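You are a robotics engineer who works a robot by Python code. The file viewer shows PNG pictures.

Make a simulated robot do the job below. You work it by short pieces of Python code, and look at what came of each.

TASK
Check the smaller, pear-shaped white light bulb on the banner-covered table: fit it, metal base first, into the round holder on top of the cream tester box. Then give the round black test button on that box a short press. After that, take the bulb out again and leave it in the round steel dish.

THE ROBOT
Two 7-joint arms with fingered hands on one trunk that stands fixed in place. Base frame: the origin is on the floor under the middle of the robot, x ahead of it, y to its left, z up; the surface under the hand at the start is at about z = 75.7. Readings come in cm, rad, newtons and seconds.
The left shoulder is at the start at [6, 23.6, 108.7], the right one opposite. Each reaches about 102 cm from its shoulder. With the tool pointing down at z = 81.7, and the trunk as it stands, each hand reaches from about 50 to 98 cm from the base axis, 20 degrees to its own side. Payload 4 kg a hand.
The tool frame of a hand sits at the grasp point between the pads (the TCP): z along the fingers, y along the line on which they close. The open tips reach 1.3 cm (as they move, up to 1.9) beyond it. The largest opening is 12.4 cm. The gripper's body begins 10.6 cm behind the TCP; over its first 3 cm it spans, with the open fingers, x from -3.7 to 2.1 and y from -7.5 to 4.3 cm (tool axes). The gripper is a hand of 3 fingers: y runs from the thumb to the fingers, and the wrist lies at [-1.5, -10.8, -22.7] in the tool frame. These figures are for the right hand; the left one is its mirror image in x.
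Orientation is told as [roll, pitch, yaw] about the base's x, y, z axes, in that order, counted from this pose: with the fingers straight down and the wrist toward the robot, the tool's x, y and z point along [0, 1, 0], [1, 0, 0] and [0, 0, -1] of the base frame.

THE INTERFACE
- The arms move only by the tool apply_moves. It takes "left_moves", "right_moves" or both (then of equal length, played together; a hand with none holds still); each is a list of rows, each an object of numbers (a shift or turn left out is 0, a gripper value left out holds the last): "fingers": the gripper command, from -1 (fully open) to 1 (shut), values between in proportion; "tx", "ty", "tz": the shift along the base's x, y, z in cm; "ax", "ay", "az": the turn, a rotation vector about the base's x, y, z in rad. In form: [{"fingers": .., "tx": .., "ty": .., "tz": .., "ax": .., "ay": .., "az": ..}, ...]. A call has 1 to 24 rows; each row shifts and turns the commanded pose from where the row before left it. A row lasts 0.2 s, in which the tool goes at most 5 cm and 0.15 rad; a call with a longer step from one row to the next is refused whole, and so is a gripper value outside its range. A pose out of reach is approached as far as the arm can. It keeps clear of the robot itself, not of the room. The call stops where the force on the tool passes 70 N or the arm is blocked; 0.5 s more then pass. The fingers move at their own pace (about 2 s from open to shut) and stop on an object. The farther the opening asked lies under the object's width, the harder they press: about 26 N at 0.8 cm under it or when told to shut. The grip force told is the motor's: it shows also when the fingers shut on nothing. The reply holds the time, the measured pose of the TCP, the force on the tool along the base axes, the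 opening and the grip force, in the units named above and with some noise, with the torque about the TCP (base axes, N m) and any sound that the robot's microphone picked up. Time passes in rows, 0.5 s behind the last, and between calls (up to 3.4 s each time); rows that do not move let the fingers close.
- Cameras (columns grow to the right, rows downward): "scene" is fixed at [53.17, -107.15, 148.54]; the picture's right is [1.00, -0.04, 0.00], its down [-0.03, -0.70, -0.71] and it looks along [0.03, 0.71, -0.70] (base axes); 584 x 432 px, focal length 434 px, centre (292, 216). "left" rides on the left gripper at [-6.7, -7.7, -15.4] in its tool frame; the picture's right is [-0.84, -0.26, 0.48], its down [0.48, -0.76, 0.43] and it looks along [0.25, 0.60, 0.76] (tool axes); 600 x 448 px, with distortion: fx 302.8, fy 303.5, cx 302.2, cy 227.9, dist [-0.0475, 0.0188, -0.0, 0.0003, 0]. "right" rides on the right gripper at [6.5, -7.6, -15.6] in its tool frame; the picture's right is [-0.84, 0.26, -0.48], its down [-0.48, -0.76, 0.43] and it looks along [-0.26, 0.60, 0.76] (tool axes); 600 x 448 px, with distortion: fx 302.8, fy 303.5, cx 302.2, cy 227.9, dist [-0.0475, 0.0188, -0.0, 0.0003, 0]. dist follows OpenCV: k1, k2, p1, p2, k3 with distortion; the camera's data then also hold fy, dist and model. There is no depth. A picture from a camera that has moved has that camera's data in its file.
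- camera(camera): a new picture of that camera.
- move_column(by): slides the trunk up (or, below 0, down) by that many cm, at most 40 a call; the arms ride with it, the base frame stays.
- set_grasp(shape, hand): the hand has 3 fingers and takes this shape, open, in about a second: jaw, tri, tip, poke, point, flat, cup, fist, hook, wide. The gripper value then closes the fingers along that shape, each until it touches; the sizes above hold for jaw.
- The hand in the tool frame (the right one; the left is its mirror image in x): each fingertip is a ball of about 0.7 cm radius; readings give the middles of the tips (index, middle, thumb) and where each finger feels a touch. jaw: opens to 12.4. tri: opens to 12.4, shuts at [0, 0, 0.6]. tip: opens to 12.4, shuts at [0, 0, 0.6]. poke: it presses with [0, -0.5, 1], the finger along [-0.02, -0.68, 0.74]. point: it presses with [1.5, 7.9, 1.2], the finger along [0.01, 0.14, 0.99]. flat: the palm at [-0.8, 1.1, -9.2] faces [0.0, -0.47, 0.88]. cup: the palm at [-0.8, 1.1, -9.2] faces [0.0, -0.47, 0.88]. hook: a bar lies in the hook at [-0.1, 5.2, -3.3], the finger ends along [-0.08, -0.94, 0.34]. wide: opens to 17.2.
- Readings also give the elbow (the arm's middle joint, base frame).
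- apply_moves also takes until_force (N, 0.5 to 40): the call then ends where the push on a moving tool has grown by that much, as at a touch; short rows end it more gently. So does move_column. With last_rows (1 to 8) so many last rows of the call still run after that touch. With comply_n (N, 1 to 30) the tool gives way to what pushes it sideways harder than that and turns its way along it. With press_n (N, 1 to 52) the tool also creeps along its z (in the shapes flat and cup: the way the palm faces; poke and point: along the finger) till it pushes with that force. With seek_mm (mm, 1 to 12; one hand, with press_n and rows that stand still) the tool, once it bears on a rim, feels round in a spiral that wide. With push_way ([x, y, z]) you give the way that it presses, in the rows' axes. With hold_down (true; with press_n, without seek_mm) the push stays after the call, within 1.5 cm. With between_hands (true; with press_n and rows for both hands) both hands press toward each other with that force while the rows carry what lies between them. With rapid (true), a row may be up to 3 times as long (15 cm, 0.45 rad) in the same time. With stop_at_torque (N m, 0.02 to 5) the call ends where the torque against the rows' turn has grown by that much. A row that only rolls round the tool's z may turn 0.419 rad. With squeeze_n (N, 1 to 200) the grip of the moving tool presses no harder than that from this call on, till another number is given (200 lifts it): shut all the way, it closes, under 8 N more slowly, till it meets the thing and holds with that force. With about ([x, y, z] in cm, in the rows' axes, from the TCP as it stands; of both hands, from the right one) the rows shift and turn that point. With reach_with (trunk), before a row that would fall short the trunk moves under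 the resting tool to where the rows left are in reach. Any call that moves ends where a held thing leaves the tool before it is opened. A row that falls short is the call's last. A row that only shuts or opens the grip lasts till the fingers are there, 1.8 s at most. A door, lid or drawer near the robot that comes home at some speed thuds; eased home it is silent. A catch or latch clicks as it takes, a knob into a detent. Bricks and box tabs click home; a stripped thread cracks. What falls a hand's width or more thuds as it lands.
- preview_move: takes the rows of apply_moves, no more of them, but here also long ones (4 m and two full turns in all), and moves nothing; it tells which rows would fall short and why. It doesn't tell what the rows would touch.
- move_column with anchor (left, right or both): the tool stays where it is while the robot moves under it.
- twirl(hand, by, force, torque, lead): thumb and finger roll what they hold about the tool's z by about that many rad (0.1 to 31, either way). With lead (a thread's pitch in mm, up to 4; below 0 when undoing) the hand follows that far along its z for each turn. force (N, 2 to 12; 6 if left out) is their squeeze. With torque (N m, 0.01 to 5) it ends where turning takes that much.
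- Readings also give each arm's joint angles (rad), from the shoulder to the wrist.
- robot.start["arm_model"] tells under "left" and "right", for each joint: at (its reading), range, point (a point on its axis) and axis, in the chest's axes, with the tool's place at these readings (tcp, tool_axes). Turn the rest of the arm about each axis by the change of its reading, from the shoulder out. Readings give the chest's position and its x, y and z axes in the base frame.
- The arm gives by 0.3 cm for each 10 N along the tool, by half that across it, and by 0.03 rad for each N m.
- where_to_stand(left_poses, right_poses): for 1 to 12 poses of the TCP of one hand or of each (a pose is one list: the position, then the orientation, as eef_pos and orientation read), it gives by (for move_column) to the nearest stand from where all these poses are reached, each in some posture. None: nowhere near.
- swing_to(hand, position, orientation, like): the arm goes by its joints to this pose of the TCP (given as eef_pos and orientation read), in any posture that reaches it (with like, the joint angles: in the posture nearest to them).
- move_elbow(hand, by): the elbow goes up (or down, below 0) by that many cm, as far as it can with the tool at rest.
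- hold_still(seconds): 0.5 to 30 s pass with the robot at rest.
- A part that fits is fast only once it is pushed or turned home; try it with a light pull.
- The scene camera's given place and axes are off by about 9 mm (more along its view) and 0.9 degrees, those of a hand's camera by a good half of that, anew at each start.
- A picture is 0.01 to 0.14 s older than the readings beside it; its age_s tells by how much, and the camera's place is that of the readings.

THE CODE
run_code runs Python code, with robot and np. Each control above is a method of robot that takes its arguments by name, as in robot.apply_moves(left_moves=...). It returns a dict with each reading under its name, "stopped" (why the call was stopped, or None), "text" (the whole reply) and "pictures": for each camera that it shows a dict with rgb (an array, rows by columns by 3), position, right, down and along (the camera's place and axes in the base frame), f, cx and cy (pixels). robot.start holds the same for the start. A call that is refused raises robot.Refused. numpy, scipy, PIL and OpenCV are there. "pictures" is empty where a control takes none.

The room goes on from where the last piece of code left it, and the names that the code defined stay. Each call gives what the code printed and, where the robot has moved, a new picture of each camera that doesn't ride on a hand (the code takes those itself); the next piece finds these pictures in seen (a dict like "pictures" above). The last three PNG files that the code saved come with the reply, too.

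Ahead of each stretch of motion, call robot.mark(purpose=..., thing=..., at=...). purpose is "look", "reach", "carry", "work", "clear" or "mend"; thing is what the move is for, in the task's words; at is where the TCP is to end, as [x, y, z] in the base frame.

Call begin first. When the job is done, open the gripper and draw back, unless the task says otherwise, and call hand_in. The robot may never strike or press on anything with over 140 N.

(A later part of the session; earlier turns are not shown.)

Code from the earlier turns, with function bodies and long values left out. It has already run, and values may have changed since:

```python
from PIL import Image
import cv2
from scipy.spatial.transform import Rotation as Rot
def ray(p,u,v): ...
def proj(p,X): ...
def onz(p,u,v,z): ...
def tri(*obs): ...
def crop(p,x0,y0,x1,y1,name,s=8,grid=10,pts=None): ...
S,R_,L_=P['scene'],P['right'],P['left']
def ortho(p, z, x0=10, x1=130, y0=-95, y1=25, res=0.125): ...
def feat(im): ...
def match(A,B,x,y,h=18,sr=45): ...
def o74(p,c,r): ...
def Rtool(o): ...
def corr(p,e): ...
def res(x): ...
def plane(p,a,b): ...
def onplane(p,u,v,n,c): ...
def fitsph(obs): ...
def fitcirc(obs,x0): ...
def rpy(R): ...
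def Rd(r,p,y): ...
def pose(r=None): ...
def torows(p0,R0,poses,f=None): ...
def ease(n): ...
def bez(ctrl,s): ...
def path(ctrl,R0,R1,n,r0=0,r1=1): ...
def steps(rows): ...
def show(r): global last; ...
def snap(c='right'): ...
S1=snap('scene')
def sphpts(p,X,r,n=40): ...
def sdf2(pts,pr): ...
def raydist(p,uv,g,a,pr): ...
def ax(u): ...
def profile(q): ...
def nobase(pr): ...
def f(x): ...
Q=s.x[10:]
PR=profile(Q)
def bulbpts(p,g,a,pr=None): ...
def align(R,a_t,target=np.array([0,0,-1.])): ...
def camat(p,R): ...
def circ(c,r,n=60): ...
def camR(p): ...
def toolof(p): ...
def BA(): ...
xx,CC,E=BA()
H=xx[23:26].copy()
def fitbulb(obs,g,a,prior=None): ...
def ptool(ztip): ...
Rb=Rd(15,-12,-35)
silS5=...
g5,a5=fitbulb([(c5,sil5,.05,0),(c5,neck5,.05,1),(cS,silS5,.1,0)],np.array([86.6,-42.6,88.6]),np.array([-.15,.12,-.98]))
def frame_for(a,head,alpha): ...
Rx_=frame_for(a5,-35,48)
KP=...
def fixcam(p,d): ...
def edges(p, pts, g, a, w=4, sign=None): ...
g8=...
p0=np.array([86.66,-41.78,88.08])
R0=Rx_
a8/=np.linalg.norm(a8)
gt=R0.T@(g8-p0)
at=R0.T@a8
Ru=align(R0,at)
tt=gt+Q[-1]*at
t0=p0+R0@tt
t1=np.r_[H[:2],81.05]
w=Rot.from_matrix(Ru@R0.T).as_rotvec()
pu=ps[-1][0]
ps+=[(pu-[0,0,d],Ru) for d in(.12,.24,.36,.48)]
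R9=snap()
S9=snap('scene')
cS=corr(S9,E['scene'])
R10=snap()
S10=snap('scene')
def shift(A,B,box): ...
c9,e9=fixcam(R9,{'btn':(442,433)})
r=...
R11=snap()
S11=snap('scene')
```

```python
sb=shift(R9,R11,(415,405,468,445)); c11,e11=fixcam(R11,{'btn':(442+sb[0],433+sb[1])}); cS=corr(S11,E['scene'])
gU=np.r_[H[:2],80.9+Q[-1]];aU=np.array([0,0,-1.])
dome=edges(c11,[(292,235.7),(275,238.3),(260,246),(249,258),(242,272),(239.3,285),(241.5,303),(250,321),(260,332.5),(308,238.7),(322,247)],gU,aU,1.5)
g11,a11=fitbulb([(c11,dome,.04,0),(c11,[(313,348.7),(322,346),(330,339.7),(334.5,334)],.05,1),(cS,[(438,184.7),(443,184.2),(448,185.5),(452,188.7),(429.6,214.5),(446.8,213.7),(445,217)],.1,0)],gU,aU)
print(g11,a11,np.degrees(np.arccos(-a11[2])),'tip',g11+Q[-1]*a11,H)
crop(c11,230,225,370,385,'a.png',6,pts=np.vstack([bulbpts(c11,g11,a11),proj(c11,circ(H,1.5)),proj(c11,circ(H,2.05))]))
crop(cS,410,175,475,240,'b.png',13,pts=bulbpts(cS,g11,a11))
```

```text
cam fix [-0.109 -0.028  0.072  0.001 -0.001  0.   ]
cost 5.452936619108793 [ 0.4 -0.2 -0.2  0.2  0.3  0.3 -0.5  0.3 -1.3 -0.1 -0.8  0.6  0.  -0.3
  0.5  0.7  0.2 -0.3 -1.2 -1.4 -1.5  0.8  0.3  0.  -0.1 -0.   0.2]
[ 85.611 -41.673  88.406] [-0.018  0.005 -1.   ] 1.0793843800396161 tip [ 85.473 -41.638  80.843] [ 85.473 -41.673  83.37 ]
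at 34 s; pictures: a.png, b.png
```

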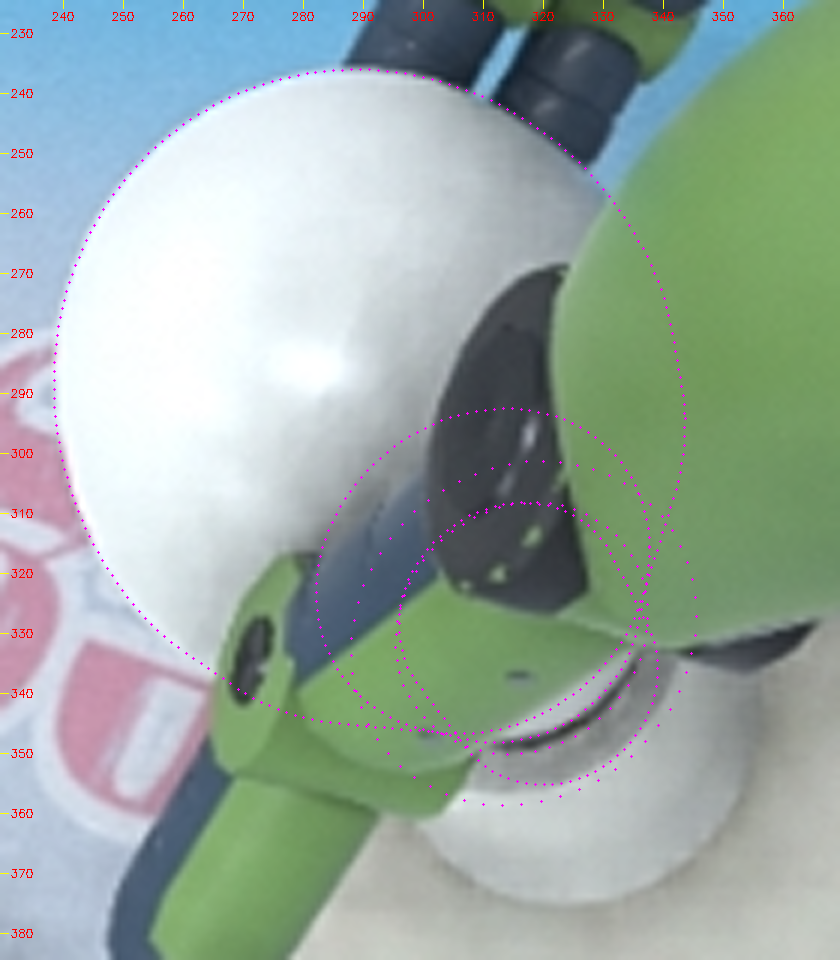

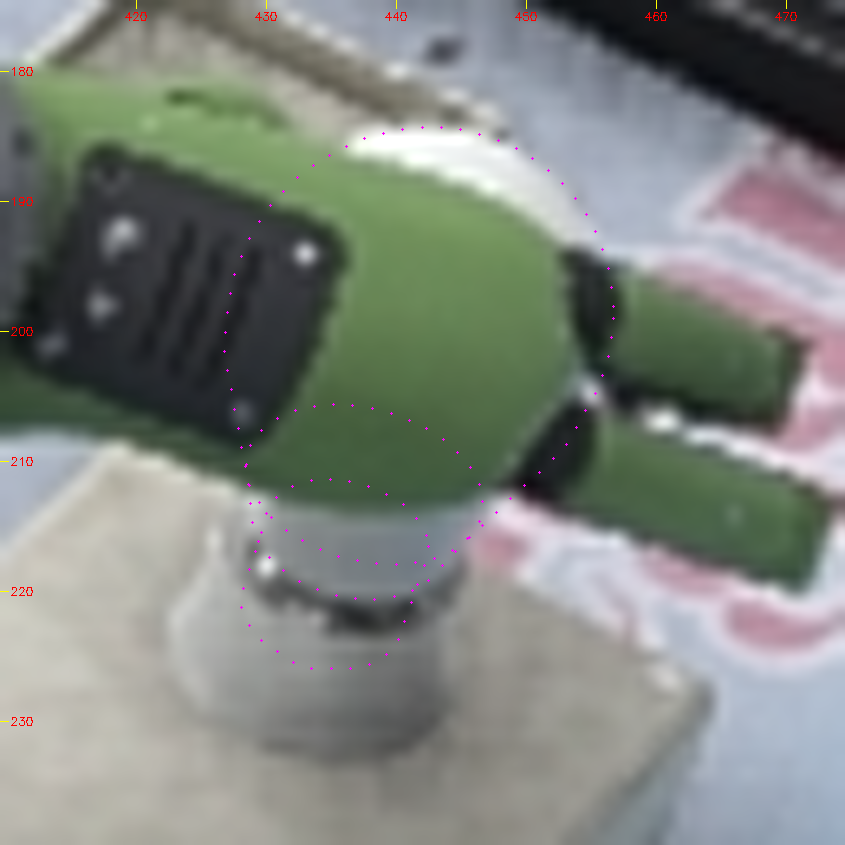

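```python
robot.mark(purpose='clear',thing='light bulb upright in the holder',at=[85.2,-41.5,88.1])
r=robot.apply_moves(right_moves=[dict(fingers=-.13),dict(fingers=-.22),dict(fingers=-.34),dict(fingers=-.55)]);show(r)
R12=snap();S12=snap('scene');print(toolof(R12)[0])
crop(R12,210,200,380,420,'a.png',5,10)
crop(S12,410,175,475,240,'b.png',13)
```

```text
stopped: None
t: 37.2
right_eef_pos: [85.11, -41.42, 87.94]
right_orientation: [0.845, -0.002, -0.619]
right_contact_force: [-0.9, -0.6, 0.8]
right_mean force: [0.05, 0.05, 0.27]
right_wrist_torque: [0.01, 0.05, 0.0]
right_grip_width: 9.48
right_grip_force: 0.1
right_shape: jaw
right_fingertips: [[0.82, 5.51, 0.5], [-0.89, 5.45, 0.53], [-0.07, -5.31, 0.47]]
right_joint angles: [0.663, 0.93, 0.412, 1.326, 1.47, 0.096, -1.269]
right_elbow: [33.66, -49.06, 121.61]
right joints allow a turn about the tool's z of: [0.0, -1.396]
trunk travel left (down, up): [-45.0, 14.0]
[ 85.311 -41.542  87.879]
at 37 s; pictures: scene, a.png, b.png
```

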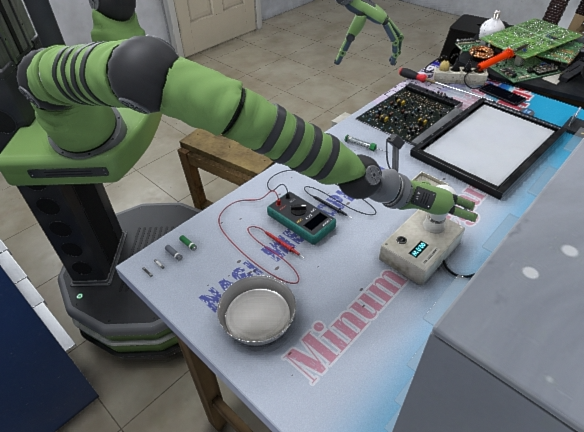

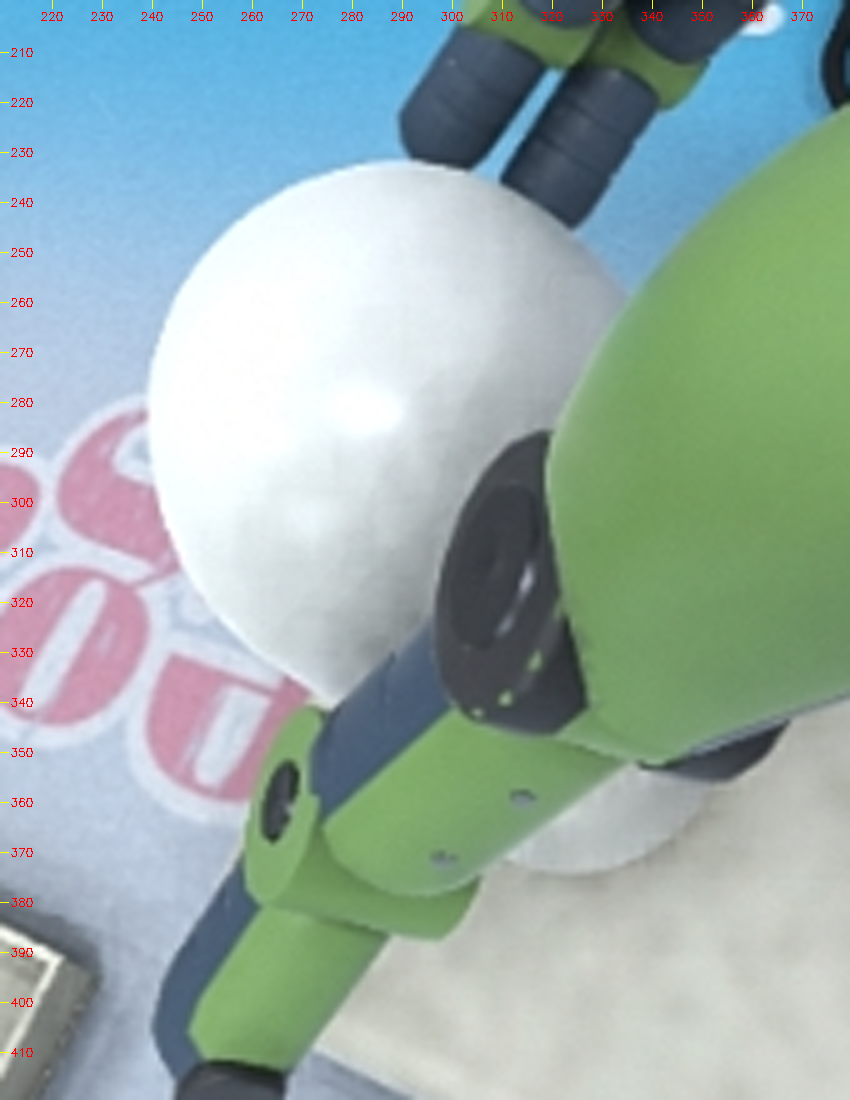

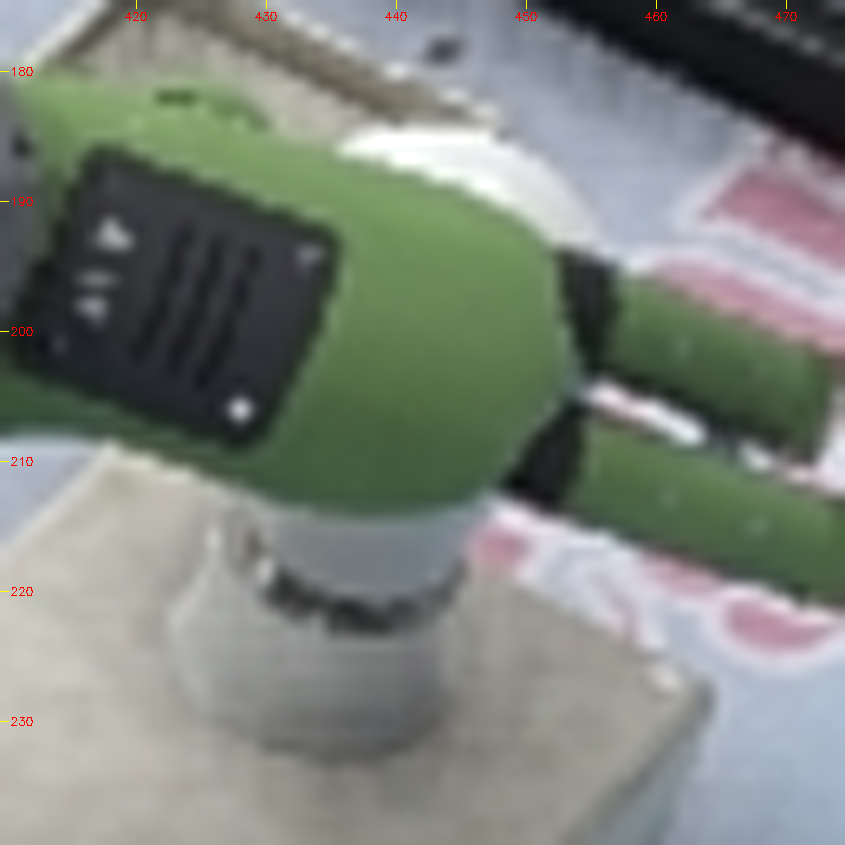

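```python
R13=snap();S13=snap('scene')
print('display',shift(R12,R13,(400,360,470,395)),'dome',shift(R12,R13,(240,240,285,285)), 'vs 11: display',shift(R11,R13,(400,360,470,395)),'dome',shift(R11,R13,(240,240,285,280)))
crop(R13,210,200,380,420,'a.png',5,10)
crop(S13,410,175,475,240,'b.png',13)
```

```text
display [-0.04  0.01  1.  ] dome [0.04 0.09 0.99] vs 11: display [ 0.32 -1.2   1.  ] dome [ 0.48 -4.19  1.  ]
at 37 s; pictures: a.png, b.png
```

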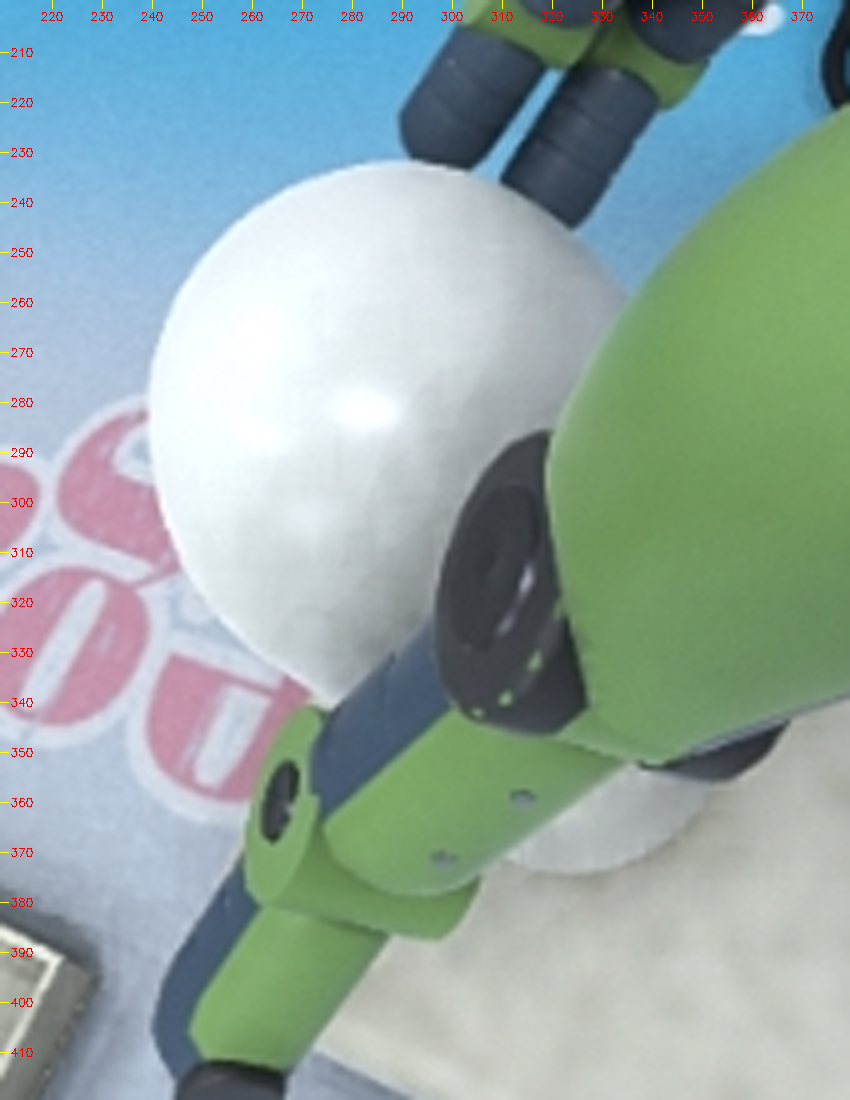

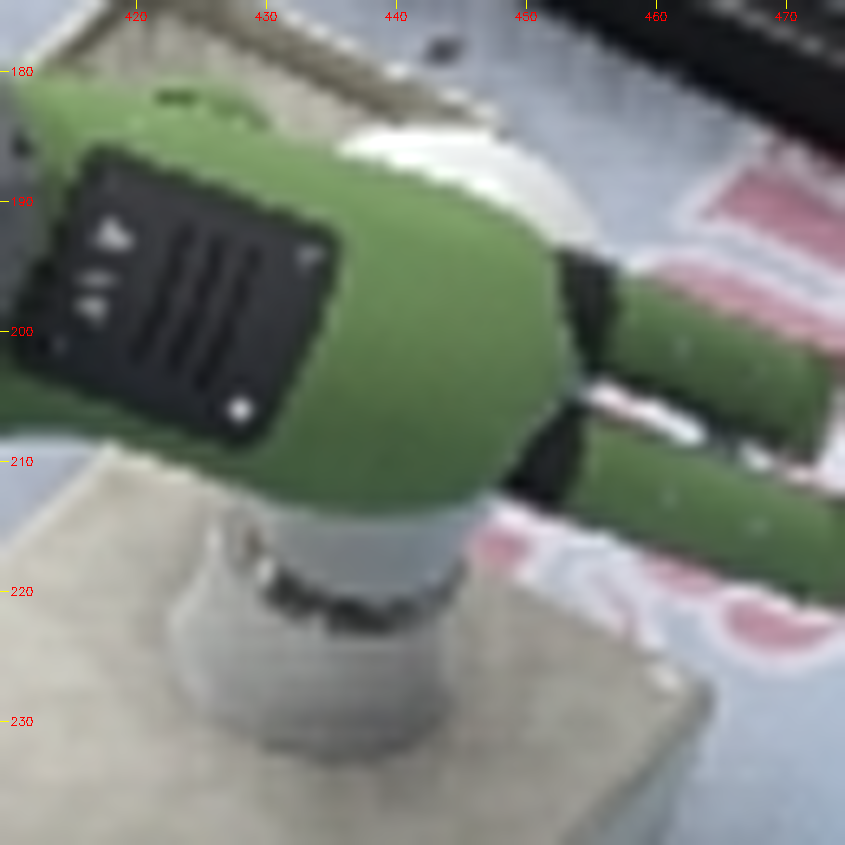

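```python
p0=np.array([85.2,-41.48,87.92]); R0=Ru
ballt=np.array([-.03,.04,.53]); pb=np.array([77.54,-45.67,81.1])-Rb@ballt; hb=pb+[0,0,4.5]
z_=R0[:,2]
ps=path([p0,p0-7*z_,p0-9*z_,hb+[-.5,-.5,6],hb],R0,Rb,11,.3,1)
rows=torows(p0,R0,ps,[-.62,-.7]+[-.7]*3+[-.55,-.4,-.25,-.1,0,0]);print(steps(rows))
gb=np.r_[H[:2]+[.15,-.05],88.45]
for (p,R),rw in zip(ps,rows):
    w_=.7+3.1*(1-rw['fingers'])
    tt_=p+np.array([[.8,w_,.5],[-.9,w_,.5],[0,-w_,.5],[.8,w_+1.6,-1.3],[0,-w_+1.4,-1.6]])@R.T; print(p.round(1),(np.linalg.norm(tt_-gb,axis=1)-3.7).round(1))
pv=robot.preview_move(right_moves=rows)['text'];assert 'every row is in reach' in pv
robot.mark(purpose='reach',thing='round black test button',at=[float(v) for v in pb])
r=robot.apply_moves(right_moves=rows,squeeze_n=200);show(r)
r=robot.set_grasp(shape='poke',hand='right');show(r)
R14=snap();S14=snap('scene');print(toolof(R14)[0],hb)
Image.fromarray(R14['rgb']).resize((1200,896),Image.LANCZOS).save('a.png')
cS=corr(S14,E['scene'])
crop(cS,385,175,475,255,'b.png',11,pts=bulbpts(cS,gU,aU))
```

```text
(np.float64(1.758180003157349), np.float64(0.1082308037222359))
[ 84.6 -42.3  88.8] [1.6 1.7 2.5 3.5 1.8]
[ 83.9 -43.3  89.9] [2.2 2.3 3.1 4.4 2.9]
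[ 83.  -44.3  91. ] [2.9 3.1 4.  5.3 4.2]
[ 82.  -45.2  91.8] [3.8 4.  5.1 6.2 5.6]
[ 80.9 -45.9  92.2] [4.4 4.8 6.1 6.8 6.8]
[ 79.8 -46.2  92.1] [4.4 5.1 6.8 6.7 7.4]
[ 78.8 -46.2  91.3] [4.1 5.2 7.2 6.2 7.7]
[ 78.  -46.1  90.1] [3.8 5.1 7.6 5.4 7.8]
[ 77.5 -45.9  88.6] [3.6 5.1 7.7 4.7 7.6]
[ 77.3 -45.8  87.2] [3.6 5.2 7.9 4.1 7.4]
[ 77.4 -45.7  86.1] [3.6 5.3 8.2 3.9 7.4]
stopped: None
t: 40.7
right_eef_pos: [77.37, -45.6, 86.03]
right_orientation: [0.26, -0.209, -0.606]
right_contact_force: [0.5, 0.5, -0.2]
right_wrist_torque: [0.01, -0.01, 0.02]
right_grip_width: 6.27
right_grip_force: 0.0
right_shape: jaw
right_fingertips: [[0.71, 3.79, 0.52], [-0.85, 3.8, 0.51], [0.03, -3.95, 0.73]]
right_joint angles: [0.757, 0.815, 0.606, 1.644, 0.867, -0.55, -1.117]
right_elbow: [30.39, -50.6, 125.21]
right joints allow a turn about the tool's z of: [2.443, -2.443]
trunk travel left (down, up): [-45.0, 14.0]
stopped: None
t: 42.3
right_eef_pos: [77.35, -45.58, 86.02]
right_orientation: [0.26, -0.209, -0.604]
right_contact_force: [0.1, 0.2, 0.2]
right_wrist_torque: [-0.02, -0.01, 0.01]
right_grip_width: 0.01
right_grip_force: 0.1
right_shape: poke
right_fingertips: [[-0.19, 0.79, 0.8], [-0.96, -0.8, -5.04], [1.15, 1.24, -4.5]]
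right_joint angles: [0.757, 0.815, 0.607, 1.646, 0.867, -0.55, -1.115]
right_elbow: [30.39, -50.6, 125.21]
trunk travel left (down, up): [-45.0, 14.0]
[ 77.45  -45.815  86.119] [ 77.357 -45.674  86.1  ]
at 42 s; pictures: scene, a.png, b.png
```

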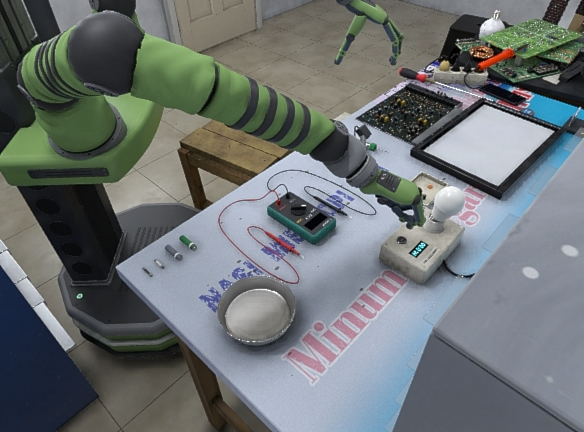

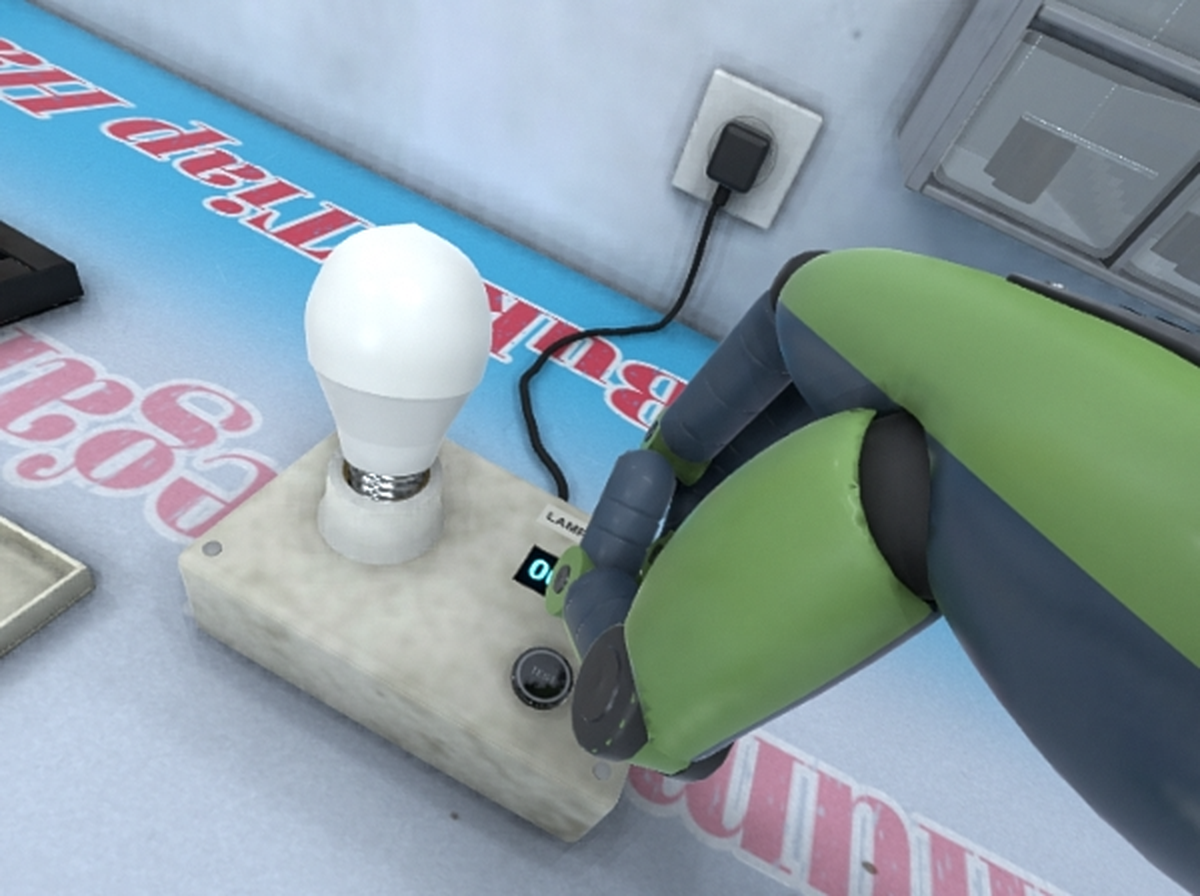

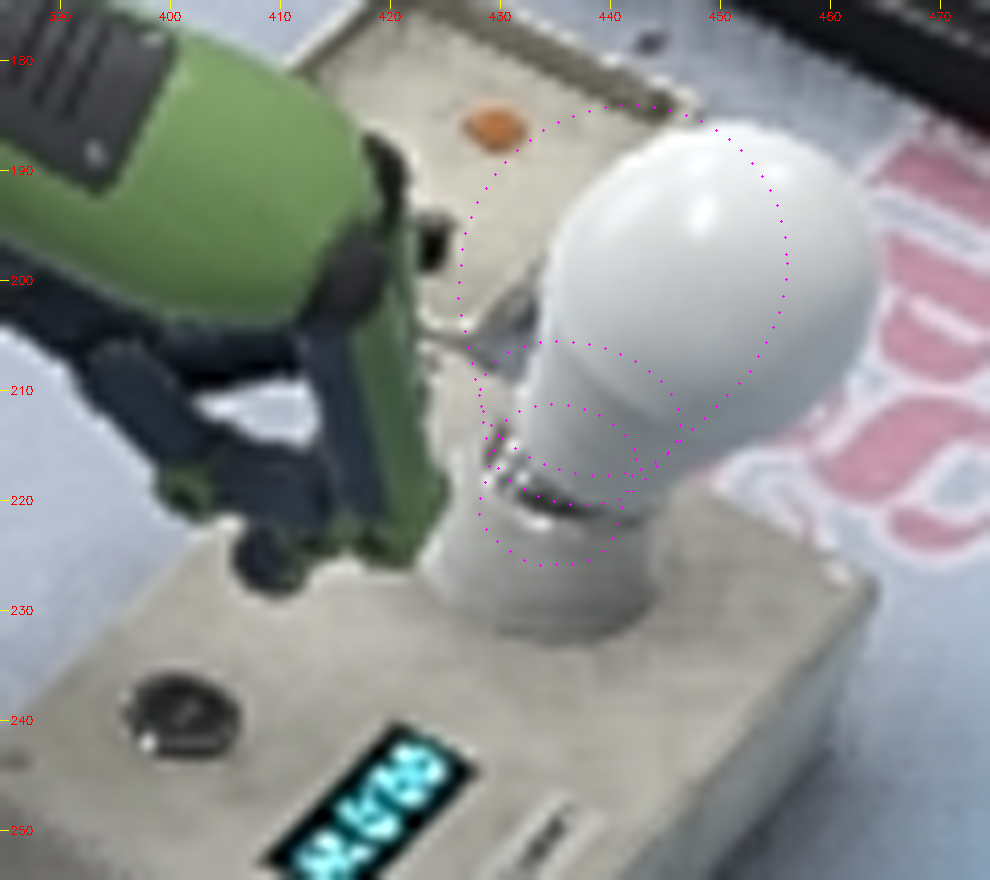

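```python
from scipy.ndimage import map_coordinates
def strip(ps,box,s=14):
    x0,y0,x1,y1=box
    return np.hstack([cv2.resize(p['rgb'][y0:y1,x0:x1],None,fx=s,fy=s,interpolation=cv2.INTER_CUBIC) for p in ps])
top=strip([S9,S10,S11,S12],(432,178,460,196),10); bot=strip([S9,S10,S11,S12],(423,208,451,228),10)
Image.fromarray(np.vstack([top,bot])).save('a.png')
for nm,p in(('9',S9),('10',S10),('11',S11),('12',S12)):
    print(nm,'ref',shift(S,p,(405,238,430,260)))
    print(np.round(edges(p,[(441,184.3),(444,184.3),(448,185.5),(452,188.7)],gU,aU,1.5) if 0 else edges(corr(p,E['scene'])|{'rgb':p['rgb']},[(439,184.5),(441,184.3),(444,184.3),(450,186.7),(452,188.7),(454,191.5)],gU,aU,1.5),2).tolist())
    print('neck',shift(S11,p,(432,216,444,225)))
c14,e14=fixcam(R14,{'A':(105.6,273.8),'btn':(271,337.6)}); cS=corr(S14,E['scene'])
sil14=edges(c14,[(152.5,160),(155,145),(164,129),(178,116.5),(222,117.5),(235,129.5),(243.5,146),(246,164),(244,181),(154,178),(162,194),(168,211),(228.5,207),(221,221)],g5,a5,2.5)
g14,a14=fitbulb([(c14,sil14,.06,0),(cS,[(u,v-.5) for u,v in silS5],.12,0)],g5,a5)
print(g14,a14,np.degrees(np.arccos(-a14[2])),'tip',g14+Q[-1]*a14)
crop(c14,140,100,260,295,'b.png',5,pts=np.vstack([bulbpts(c14,g14,a14),proj(c14,circ(H,1.5))]))
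```

```text
9 ref [-0.07  0.15  0.91]
[[438.96, 184.2], [441.0, 184.4], [443.98, 184.4], [450.17, 186.46], [452.51, 188.22], [452.71, 192.27]]
neck [-0.16  0.01  0.95]
10 ref [-0.08  0.17  0.91]
[[439.05, 184.9], [441.0, 184.5], [443.92, 184.69], [449.88, 186.86], [452.14, 188.56], [454.26, 191.35]]
neck [-0.39  0.32  0.97]
11 ref [-0.07  0.13  0.92]
[[438.96, 184.2], [441.0, 184.3], [443.98, 184.4], [450.0, 186.7], [452.22, 188.49], [452.71, 192.27]]
neck [-0.05 -0.12  0.99]
12 ref [-0.08  0.14  0.91]
[[438.96, 184.2], [441.0, 184.3], [443.98, 184.4], [450.17, 186.46], [452.58, 188.15], [452.71, 192.27]]
neck [-0.95 -0.23  0.9 ]
cam fix [-0.078  0.077 -0.015 -0.001 -0.001 -0.   ]
cost 3.5856851450827505 [ 0.2 -0.5  0.1  0.  -0.9  0.3 -0.  -0.2  0.8  0.6 -0.4 -0.7 -0.2 -0.6
  0.6 -0.3 -1.1 -0.7  0.3 -0.  -0.4  0.1 -1.1 -0.6 -0.   0.1  0.1  0.1
 -0.2]
[ 87.116 -42.081  88.33 ] [-0.232  0.071 -0.97 ] 14.063230437648832 tip [ 85.358 -41.543  80.992]
at 42 s; pictures: a.png, b.png
```

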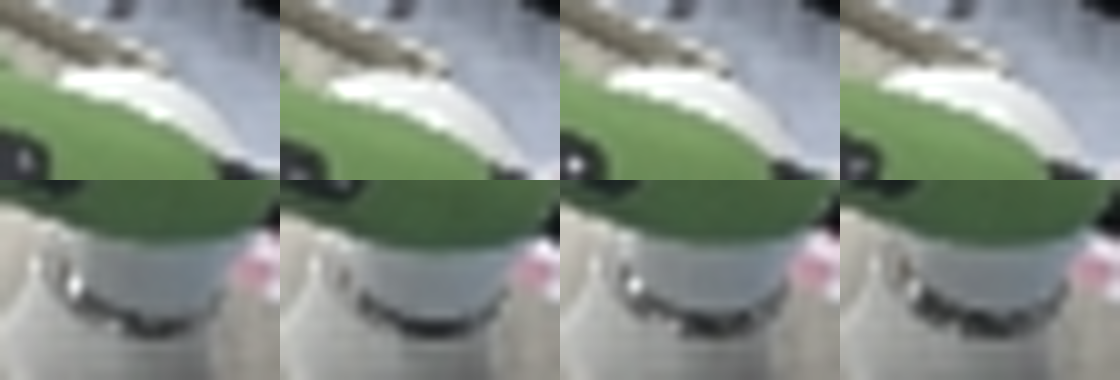

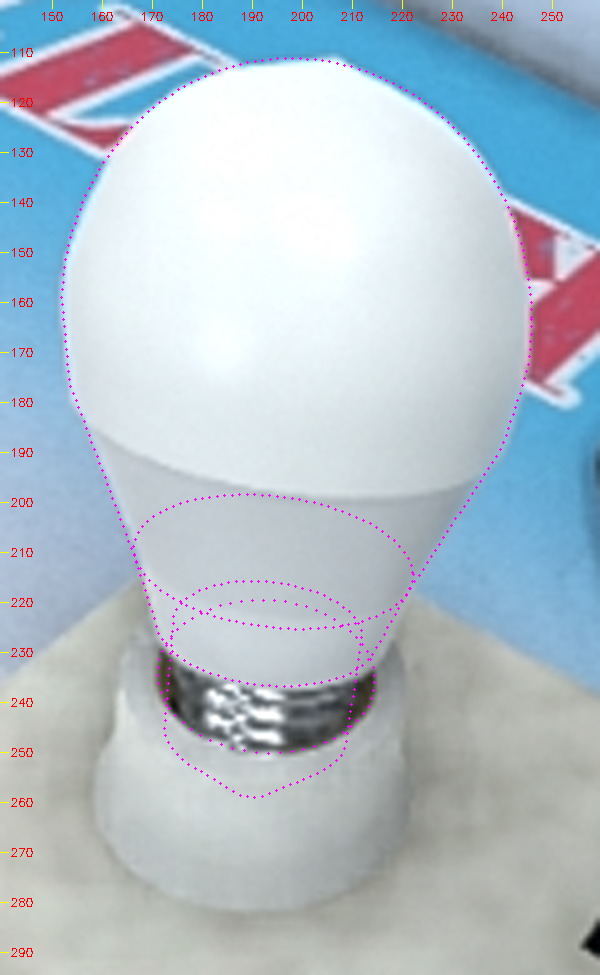

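```python
Rup=Rd(42,-10,-31)
aL=(a14+a5+a8)/3;aL/=np.linalg.norm(aL); gL=(g14+g8)/2
Rl=align(Rup,Rup.T@aU,aL); gts=np.array([0.1,.5,-.25]); pl=gL-Rl@gts
print(np.degrees(rpy(Rl)),Rl.T@aL,pl)
p0=np.array([77.38,-45.65,86.06]); z_=Rl[:,2]
ps=path([p0,p0+[0,-1,6],pl-10*z_,pl-6*z_,pl],Rb,Rl,12,0,.7)
fs=[-1]*7+[-.85,-.7,-.58,-.5,-.45]
rows=torows(p0,Rb,ps,fs)+[dict(fingers=-.45),dict(fingers=1.)];print(steps(rows[:12]))
def clear(ps,fs,g,a):
    for (p,R),f_ in zip(ps,fs):
        w_=.7+3.1*(1-f_)
        X=p+np.array([[.8,w_,.5],[-.9,w_,.5],[0,-w_,.5],[.8,w_+1.4,-1.3],[0,-w_*.75+.3,-1.6],[1,0,-8.5]])@R.T-g
        s_=X@a; print(p.round(1),(sdf2(np.c_[s_,np.linalg.norm(X-np.outer(s_,a),axis=1)],PR)-.75).round(1),'low',(X+g)[:,2].min().round(1))
clear(ps,fs,gL,aL)
pv=robot.preview_move(right_moves=rows)['text'];print(pv);assert 'every row is in reach' in pv
robot.mark(purpose='mend',thing='light bulb leaning in the holder',at=[float(v) for v in pl])
r=robot.set_grasp(shape='jaw',hand='right')
r=robot.apply_moves(right_moves=rows,squeeze_n=16);show(r)
R15=snap();S15=snap('scene');print(toolof(R15)[0],pl)
crop(R15,200,220,480,448,'a.png',4,20)
crop(S15,400,160,490,250,'b.png',10)
```

```text
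[ 38.37    4.73  -30.832] [-0.659 -0.174  0.732] [ 86.683 -41.726  88.1  ]
(np.float64(1.832710974354191), np.float64(0.08074651984925241))
[ 77.5 -45.8  87.1] [ 4.1  5.8 11.5  5.  10.4 10.6] low 85.3
[ 77.8 -46.   88.5] [ 4.2  5.8 11.1  5.4 10.2 11.2] low 86.9
[ 78.5 -46.3  90. ] [ 4.4  5.8 10.4  6.   9.8 11.8] low 88.7
[ 79.6 -46.4  91.5] [ 4.6  5.8  9.6  6.5  9.2 12.2] low 90.4
[ 81.  -46.4  92.5] [ 4.8  5.7  8.6  6.9  8.5 12.3] low 91.8
[ 82.4 -46.2  93.1] [ 4.8  5.4  7.6  7.   7.6 12. ] low 92.1
[ 83.7 -45.6  92.9] [ 4.5  4.8  6.5  6.7  6.5 11.2] low 91.7
[ 84.7 -44.9  92.2] [3.5 3.7 5.1 5.7 5.1 9.9] low 90.8
[ 85.5 -44.   91.2] [2.5 2.6 3.7 4.6 3.5 8.4] low 89.7
[ 86.  -43.1  90. ] [1.6 1.7 2.7 3.6 2.1 6.8] low 88.6
[ 86.4 -42.3  88.9] [1.2 1.3 2.2 2.9 1.2 5.4] low 87.5
[ 86.7 -41.7  88.1] [1.1 1.2 2.  2.5 0.6 4.4] low 86.7
every row is in reach
right fingertips at the last pose, as now bent (base frame): [[87.5, -41.7, 87.4], [84.2, -44.7, 91.6], [86.9, -44.0, 92.2]]
stopped: None
t: 47.9
right_eef_pos: [86.68, -41.71, 88.03]
right_orientation: [0.668, 0.078, -0.534]
right_contact_force: [0.2, -0.1, 0.7]
right_mean force: [0.25, -0.1, 0.17]
right_wrist_torque: [-0.02, -0.03, -0.03]
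right_grip_width: 6.32
right_grip_force: 16.1
right_shape: jaw
right_fingertips: [[0.77, 3.7, 0.46], [-0.85, 3.81, 0.45], [0.02, -3.8, 0.7]]
right_touch: [[0.75, 3.38, 0.47], [-0.79, 3.31, 0.4], [0.21, -1.88, -1.26]]
right_joint angles: [0.785, 1.121, 0.899, 1.096, 2.044, -0.463, -2.285]
right_elbow: [34.33, -51.52, 114.68]
right joints allow a turn about the tool's z of: [1.047, -0.349]
trunk travel left (down, up): [-45.0, 14.0]
[ 86.76  -41.702  87.937] [ 86.683 -41.726  88.1  ]
at 48 s; pictures: scene, a.png, b.png
```

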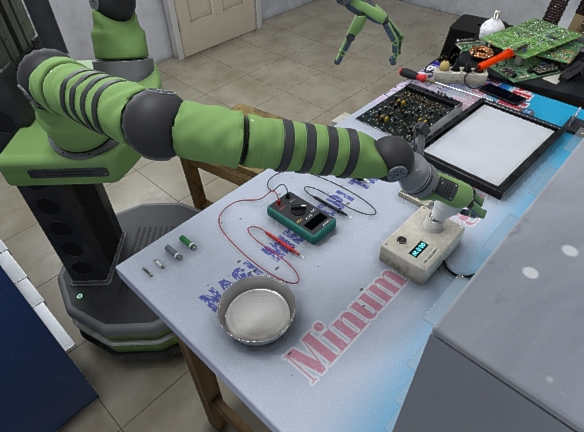

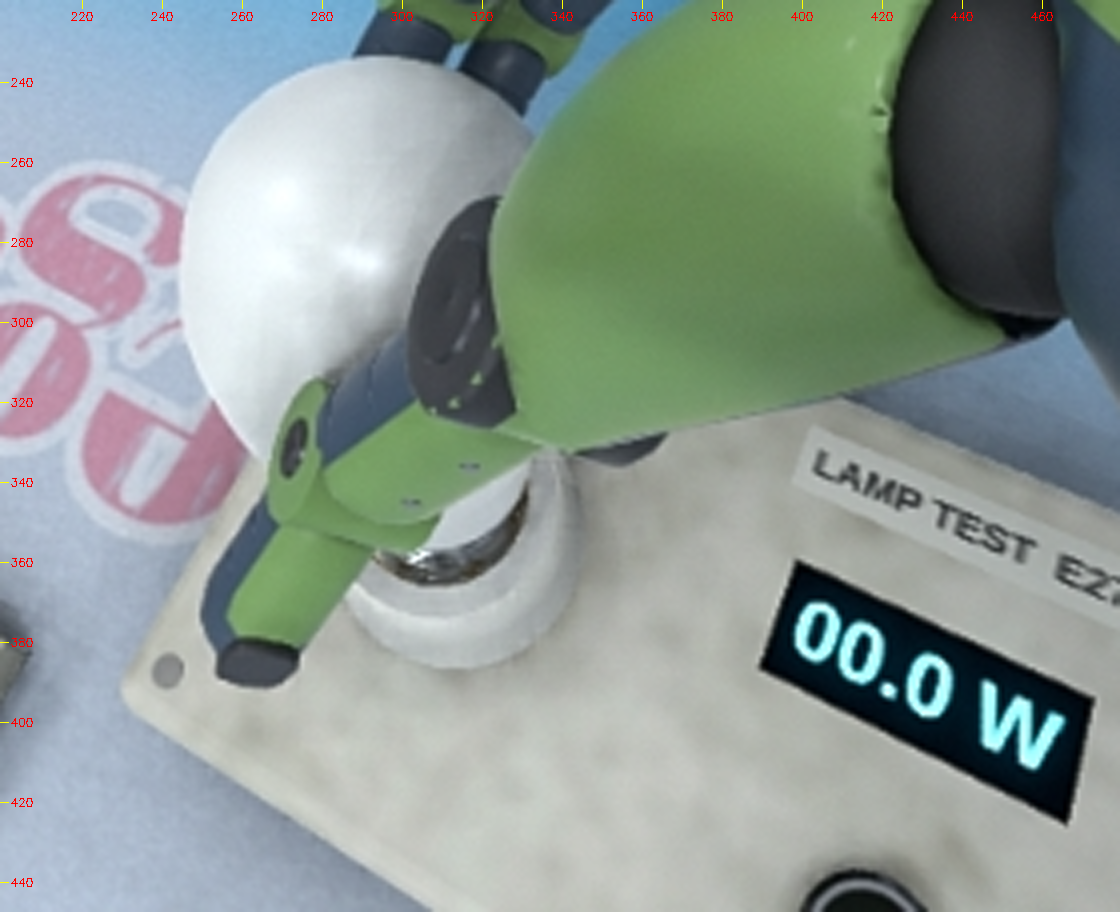

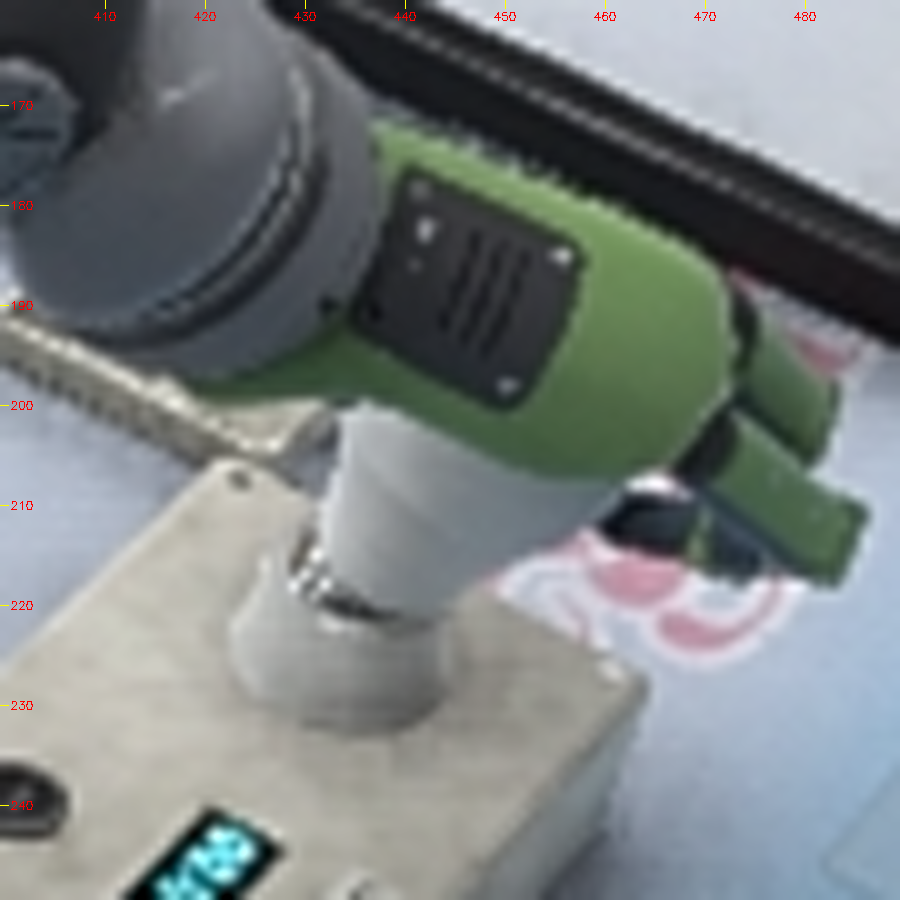

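```python
c15,e15=fixcam(R15,{'A':(241.3,387)}); cS=corr(S15,E['scene'])
dome=edges(c15,[(297,233.3),(280,236),(265,244),(254,256),(247,270),(244.7,284),(246.5,302),(254,320),(262,331),(313,236.3),(327,245)],gL,aL,2)
g15,a15=fitbulb([(c15,dome,.04,0),(c15,[(305,357.7),(315,356.3),(324,350.5),(330,342)],.05,1),(cS,[(433.5,201.5),(432.6,206),(431.5,212),(459,209.7),(454,214),(446,219.3)],.1,0)],gL,aL)
print(g15,a15,np.degrees(np.arccos(-a15[2])),'tip',g15+Q[-1]*a15)
p0=np.array([86.70,-41.71,88.02]); R0=Rl
aa=(a15+aL)/2; aa/=np.linalg.norm(aa)
gt=R0.T@(g15-p0); at=R0.T@aa; print(gt,at)
Ru=align(R0,at); tt=gt+Q[-1]*at
t0=p0+R0@tt; t1=np.r_[H[:2]+[-.08,.03],81.0]
w=Rot.from_matrix(Ru@R0.T).as_rotvec(); ps=[]
for s_ in ease(6):
    R=Rot.from_rotvec(w*s_).as_matrix()@R0; ps.append((t0+(t1-t0)*s_-R@tt,R))
pu=ps[-1][0]
ps+=[(pu-[0,0,d],Ru) for d in np.arange(1,7)*.2]
rows=torows(p0,R0,ps)+[dict(tz=0)]*2
pv=robot.preview_move(right_moves=rows)['text'];print(pv);assert 'every row is in reach' in pv
assert np.linalg.norm(g15-gL)<.4
robot.mark(purpose='mend',thing='light bulb, stand upright and press home in the holder',at=[float(v) for v in pu-[0,0,.3]])
r=robot.apply_moves(right_moves=rows,until_force=12);show(r);print(pu,rpy(Ru))
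R16=snap();S16=snap('scene');print(toolof(R16)[0])
crop(R16,200,220,480,448,'a.png',4,20)
cS=corr(S16,E['scene'])
crop(cS,410,180,475,240,'b.png',13,pts=bulbpts(cS,gU,aU))
```

```text
cam fix [ 0.044  0.062 -0.025 -0.001  0.    -0.   ]
cost 4.890541467162462 [ 0.3  0.4  0.5  0.6 -0.2 -1.1 -0.2 -0.4  0.2 -0.7 -0.2  0.8  0.5 -0.2
 -0.4 -0.3 -0.2 -0.8 -1.6 -0.6  1.4 -0.2 -0.1  0.2  0.1  0.2]
[ 87.009 -42.107  88.413] [-0.269  0.062 -0.961] 16.01006748066899 tip [ 84.977 -41.635  81.142]
[ 0.124  0.435 -0.451] [-0.667 -0.178  0.724]
every row is in reach
right fingertips at the last pose, as now bent (base frame): [[88.7, -42.3, 87.8], [88.4, -43.5, 86.7], [82.3, -38.9, 85.8]]
stopped: stopped in row 14 (right hand): the force on the tool changed by as much as was asked; the commanded pose now lies on the row's line, as far along as the tool got
t: 51.2
right_eef_pos: [85.43, -41.44, 87.84]
right_orientation: [0.746, -0.185, -0.537]
right_contact_force: [-0.6, 0.1, 2.7]
right_mean force: [-1.19, 0.31, 12.57]
right_wrist_torque: [-0.02, 0.05, 0.01]
right_grip_width: 6.22
right_grip_force: 16.5
right_shape: jaw
right_fingertips: [[0.9, 3.58, 0.5], [-0.72, 3.82, 0.48], [0.12, -3.84, 0.87]]
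right_touch: [[0.76, 3.17, 0.47], [-0.86, 3.22, 0.35], [0.27, -2.02, -1.29]]
right_joint angles: [0.545, 0.894, 0.218, 1.37, 2.103, 0.246, -1.977]
right_elbow: [34.93, -46.8, 123.48]
right joints allow a turn about the tool's z of: [1.92, -1.396]
trunk travel left (down, up): [-45.0, 14.0]
heard: click
stopped in row 14 (right hand): the force on the tool changed by as much as was asked; the commanded pose now lies on the row's line, as far along as the tool got
[ 85.2   -41.277  88.078] [ 0.744 -0.179 -0.542]
[ 85.422 -41.318  87.752]
at 51 s; pictures: scene, a.png, b.png
```

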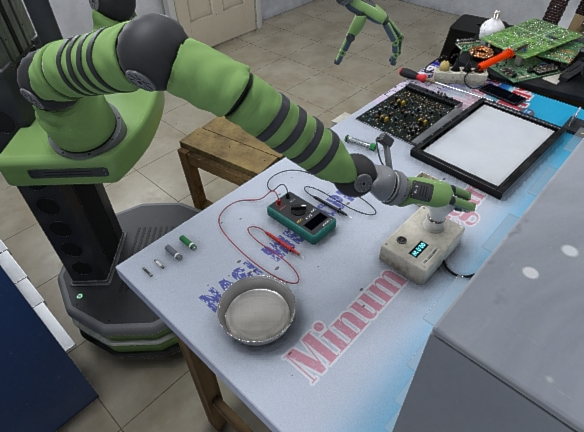

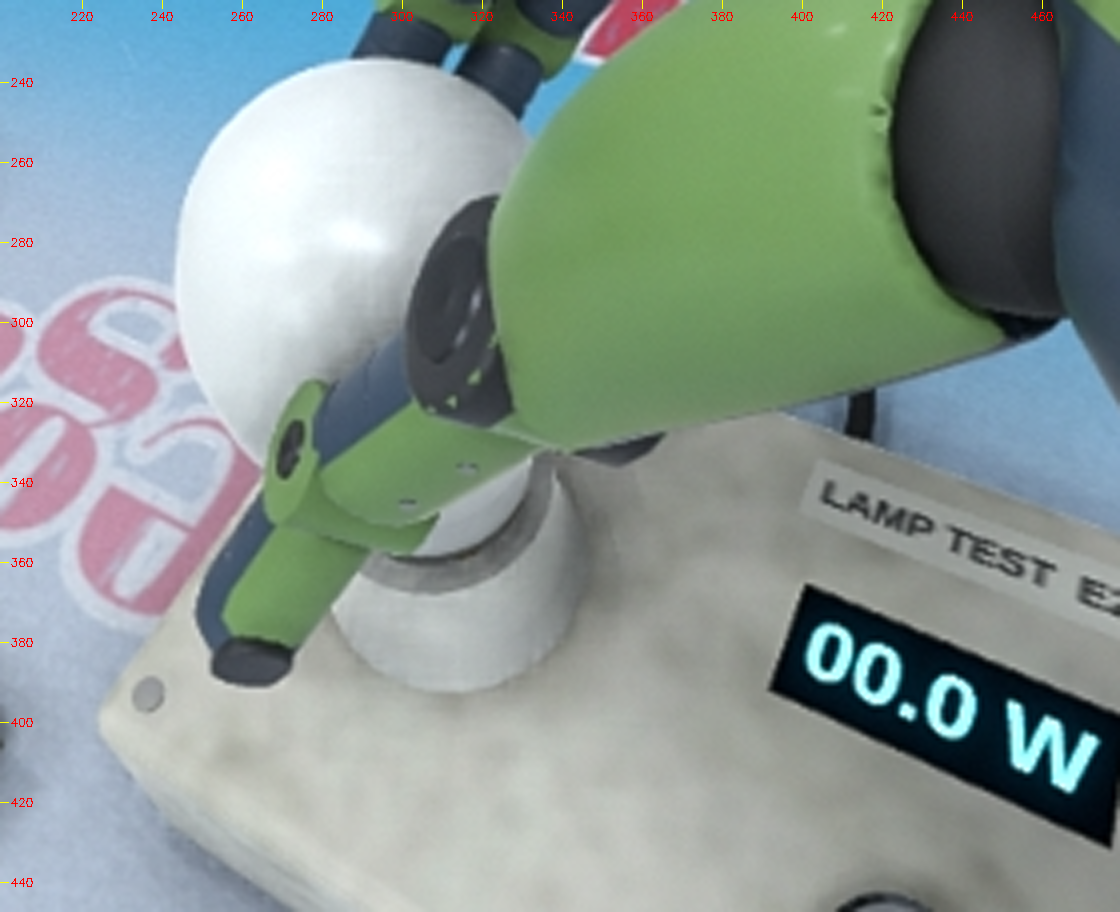

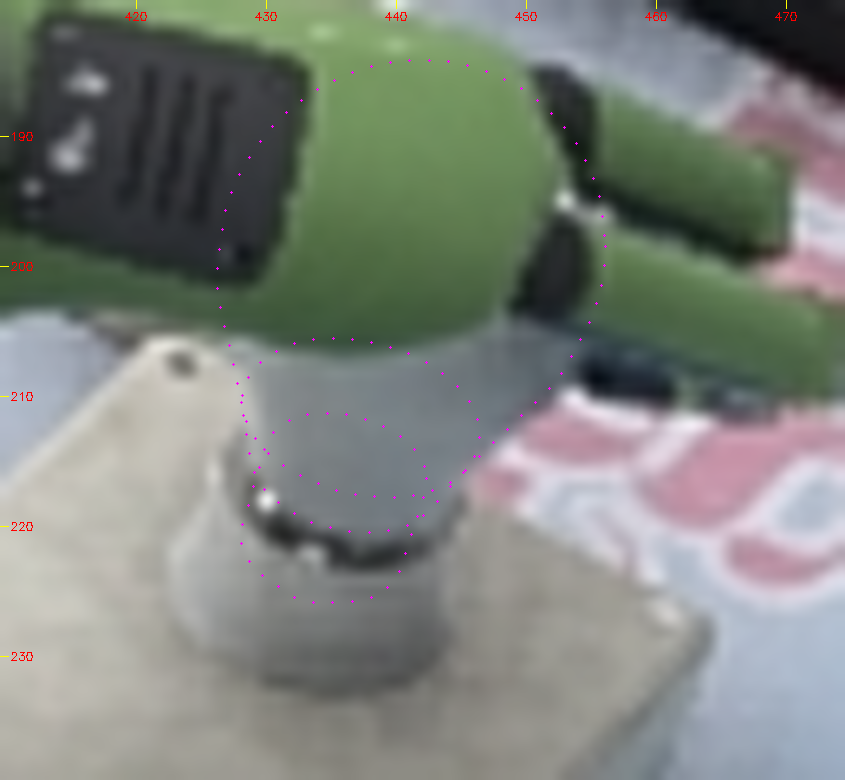

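```python
c16,e16=fixcam(R16,{'A':(236.5,392.8)}); cS=corr(S16,E['scene'])
dome=edges(c16,[(295,233.8),(278,236.5),(263,244.5),(252.5,256.5),(245.5,270.5),(243.3,285),(245,302),(252.5,320),(261,332),(311,236.8),(325,245.5)],gU,aU,2)
g16,a16=fitbulb([(c16,dome,.04,0),(c16,[(305,358.3),(315,357),(324,351),(330,342)],.05,1),(cS,[(428.3,207),(429.3,212),(429.6,215.5),(452.3,209),(448.5,212.7),(445,217)],.1,0)],gU,aU)
print(g16,a16,np.degrees(np.arccos(-a16[2])),'tip',g16+Q[-1]*a16,H)
crop(c16,230,225,370,400,'a.png',6,pts=np.vstack([bulbpts(c16,g16,a16),proj(c16,circ(H,1.5)),proj(c16,circ(H,2.0))]))
crop(cS,410,175,475,240,'b.png',13,pts=bulbpts(cS,g16,a16))
crop(S1,290,280,325,320,'c.png',20,5)
```

```text
cam fix [ 0.062  0.009  0.008 -0.     0.001 -0.   ]
cost 5.989237045394801 [-0.1  0.1  0.4  0.6 -0.2 -1.1 -0.5  0.   0.4 -0.1 -0.5  0.6  0.8  0.2
  0.  -1.5 -1.6 -1.2 -1.  -1.   0.3  0.3  0.  -0.3  0.1  0.1]
[ 85.599 -41.666  88.314] [-0.015 -0.007 -1.   ] 0.9421571188901489 tip [ 85.487 -41.721  80.751] [ 85.473 -41.673  83.37 ]
at 51 s; pictures: a.png, b.png, c.png
```

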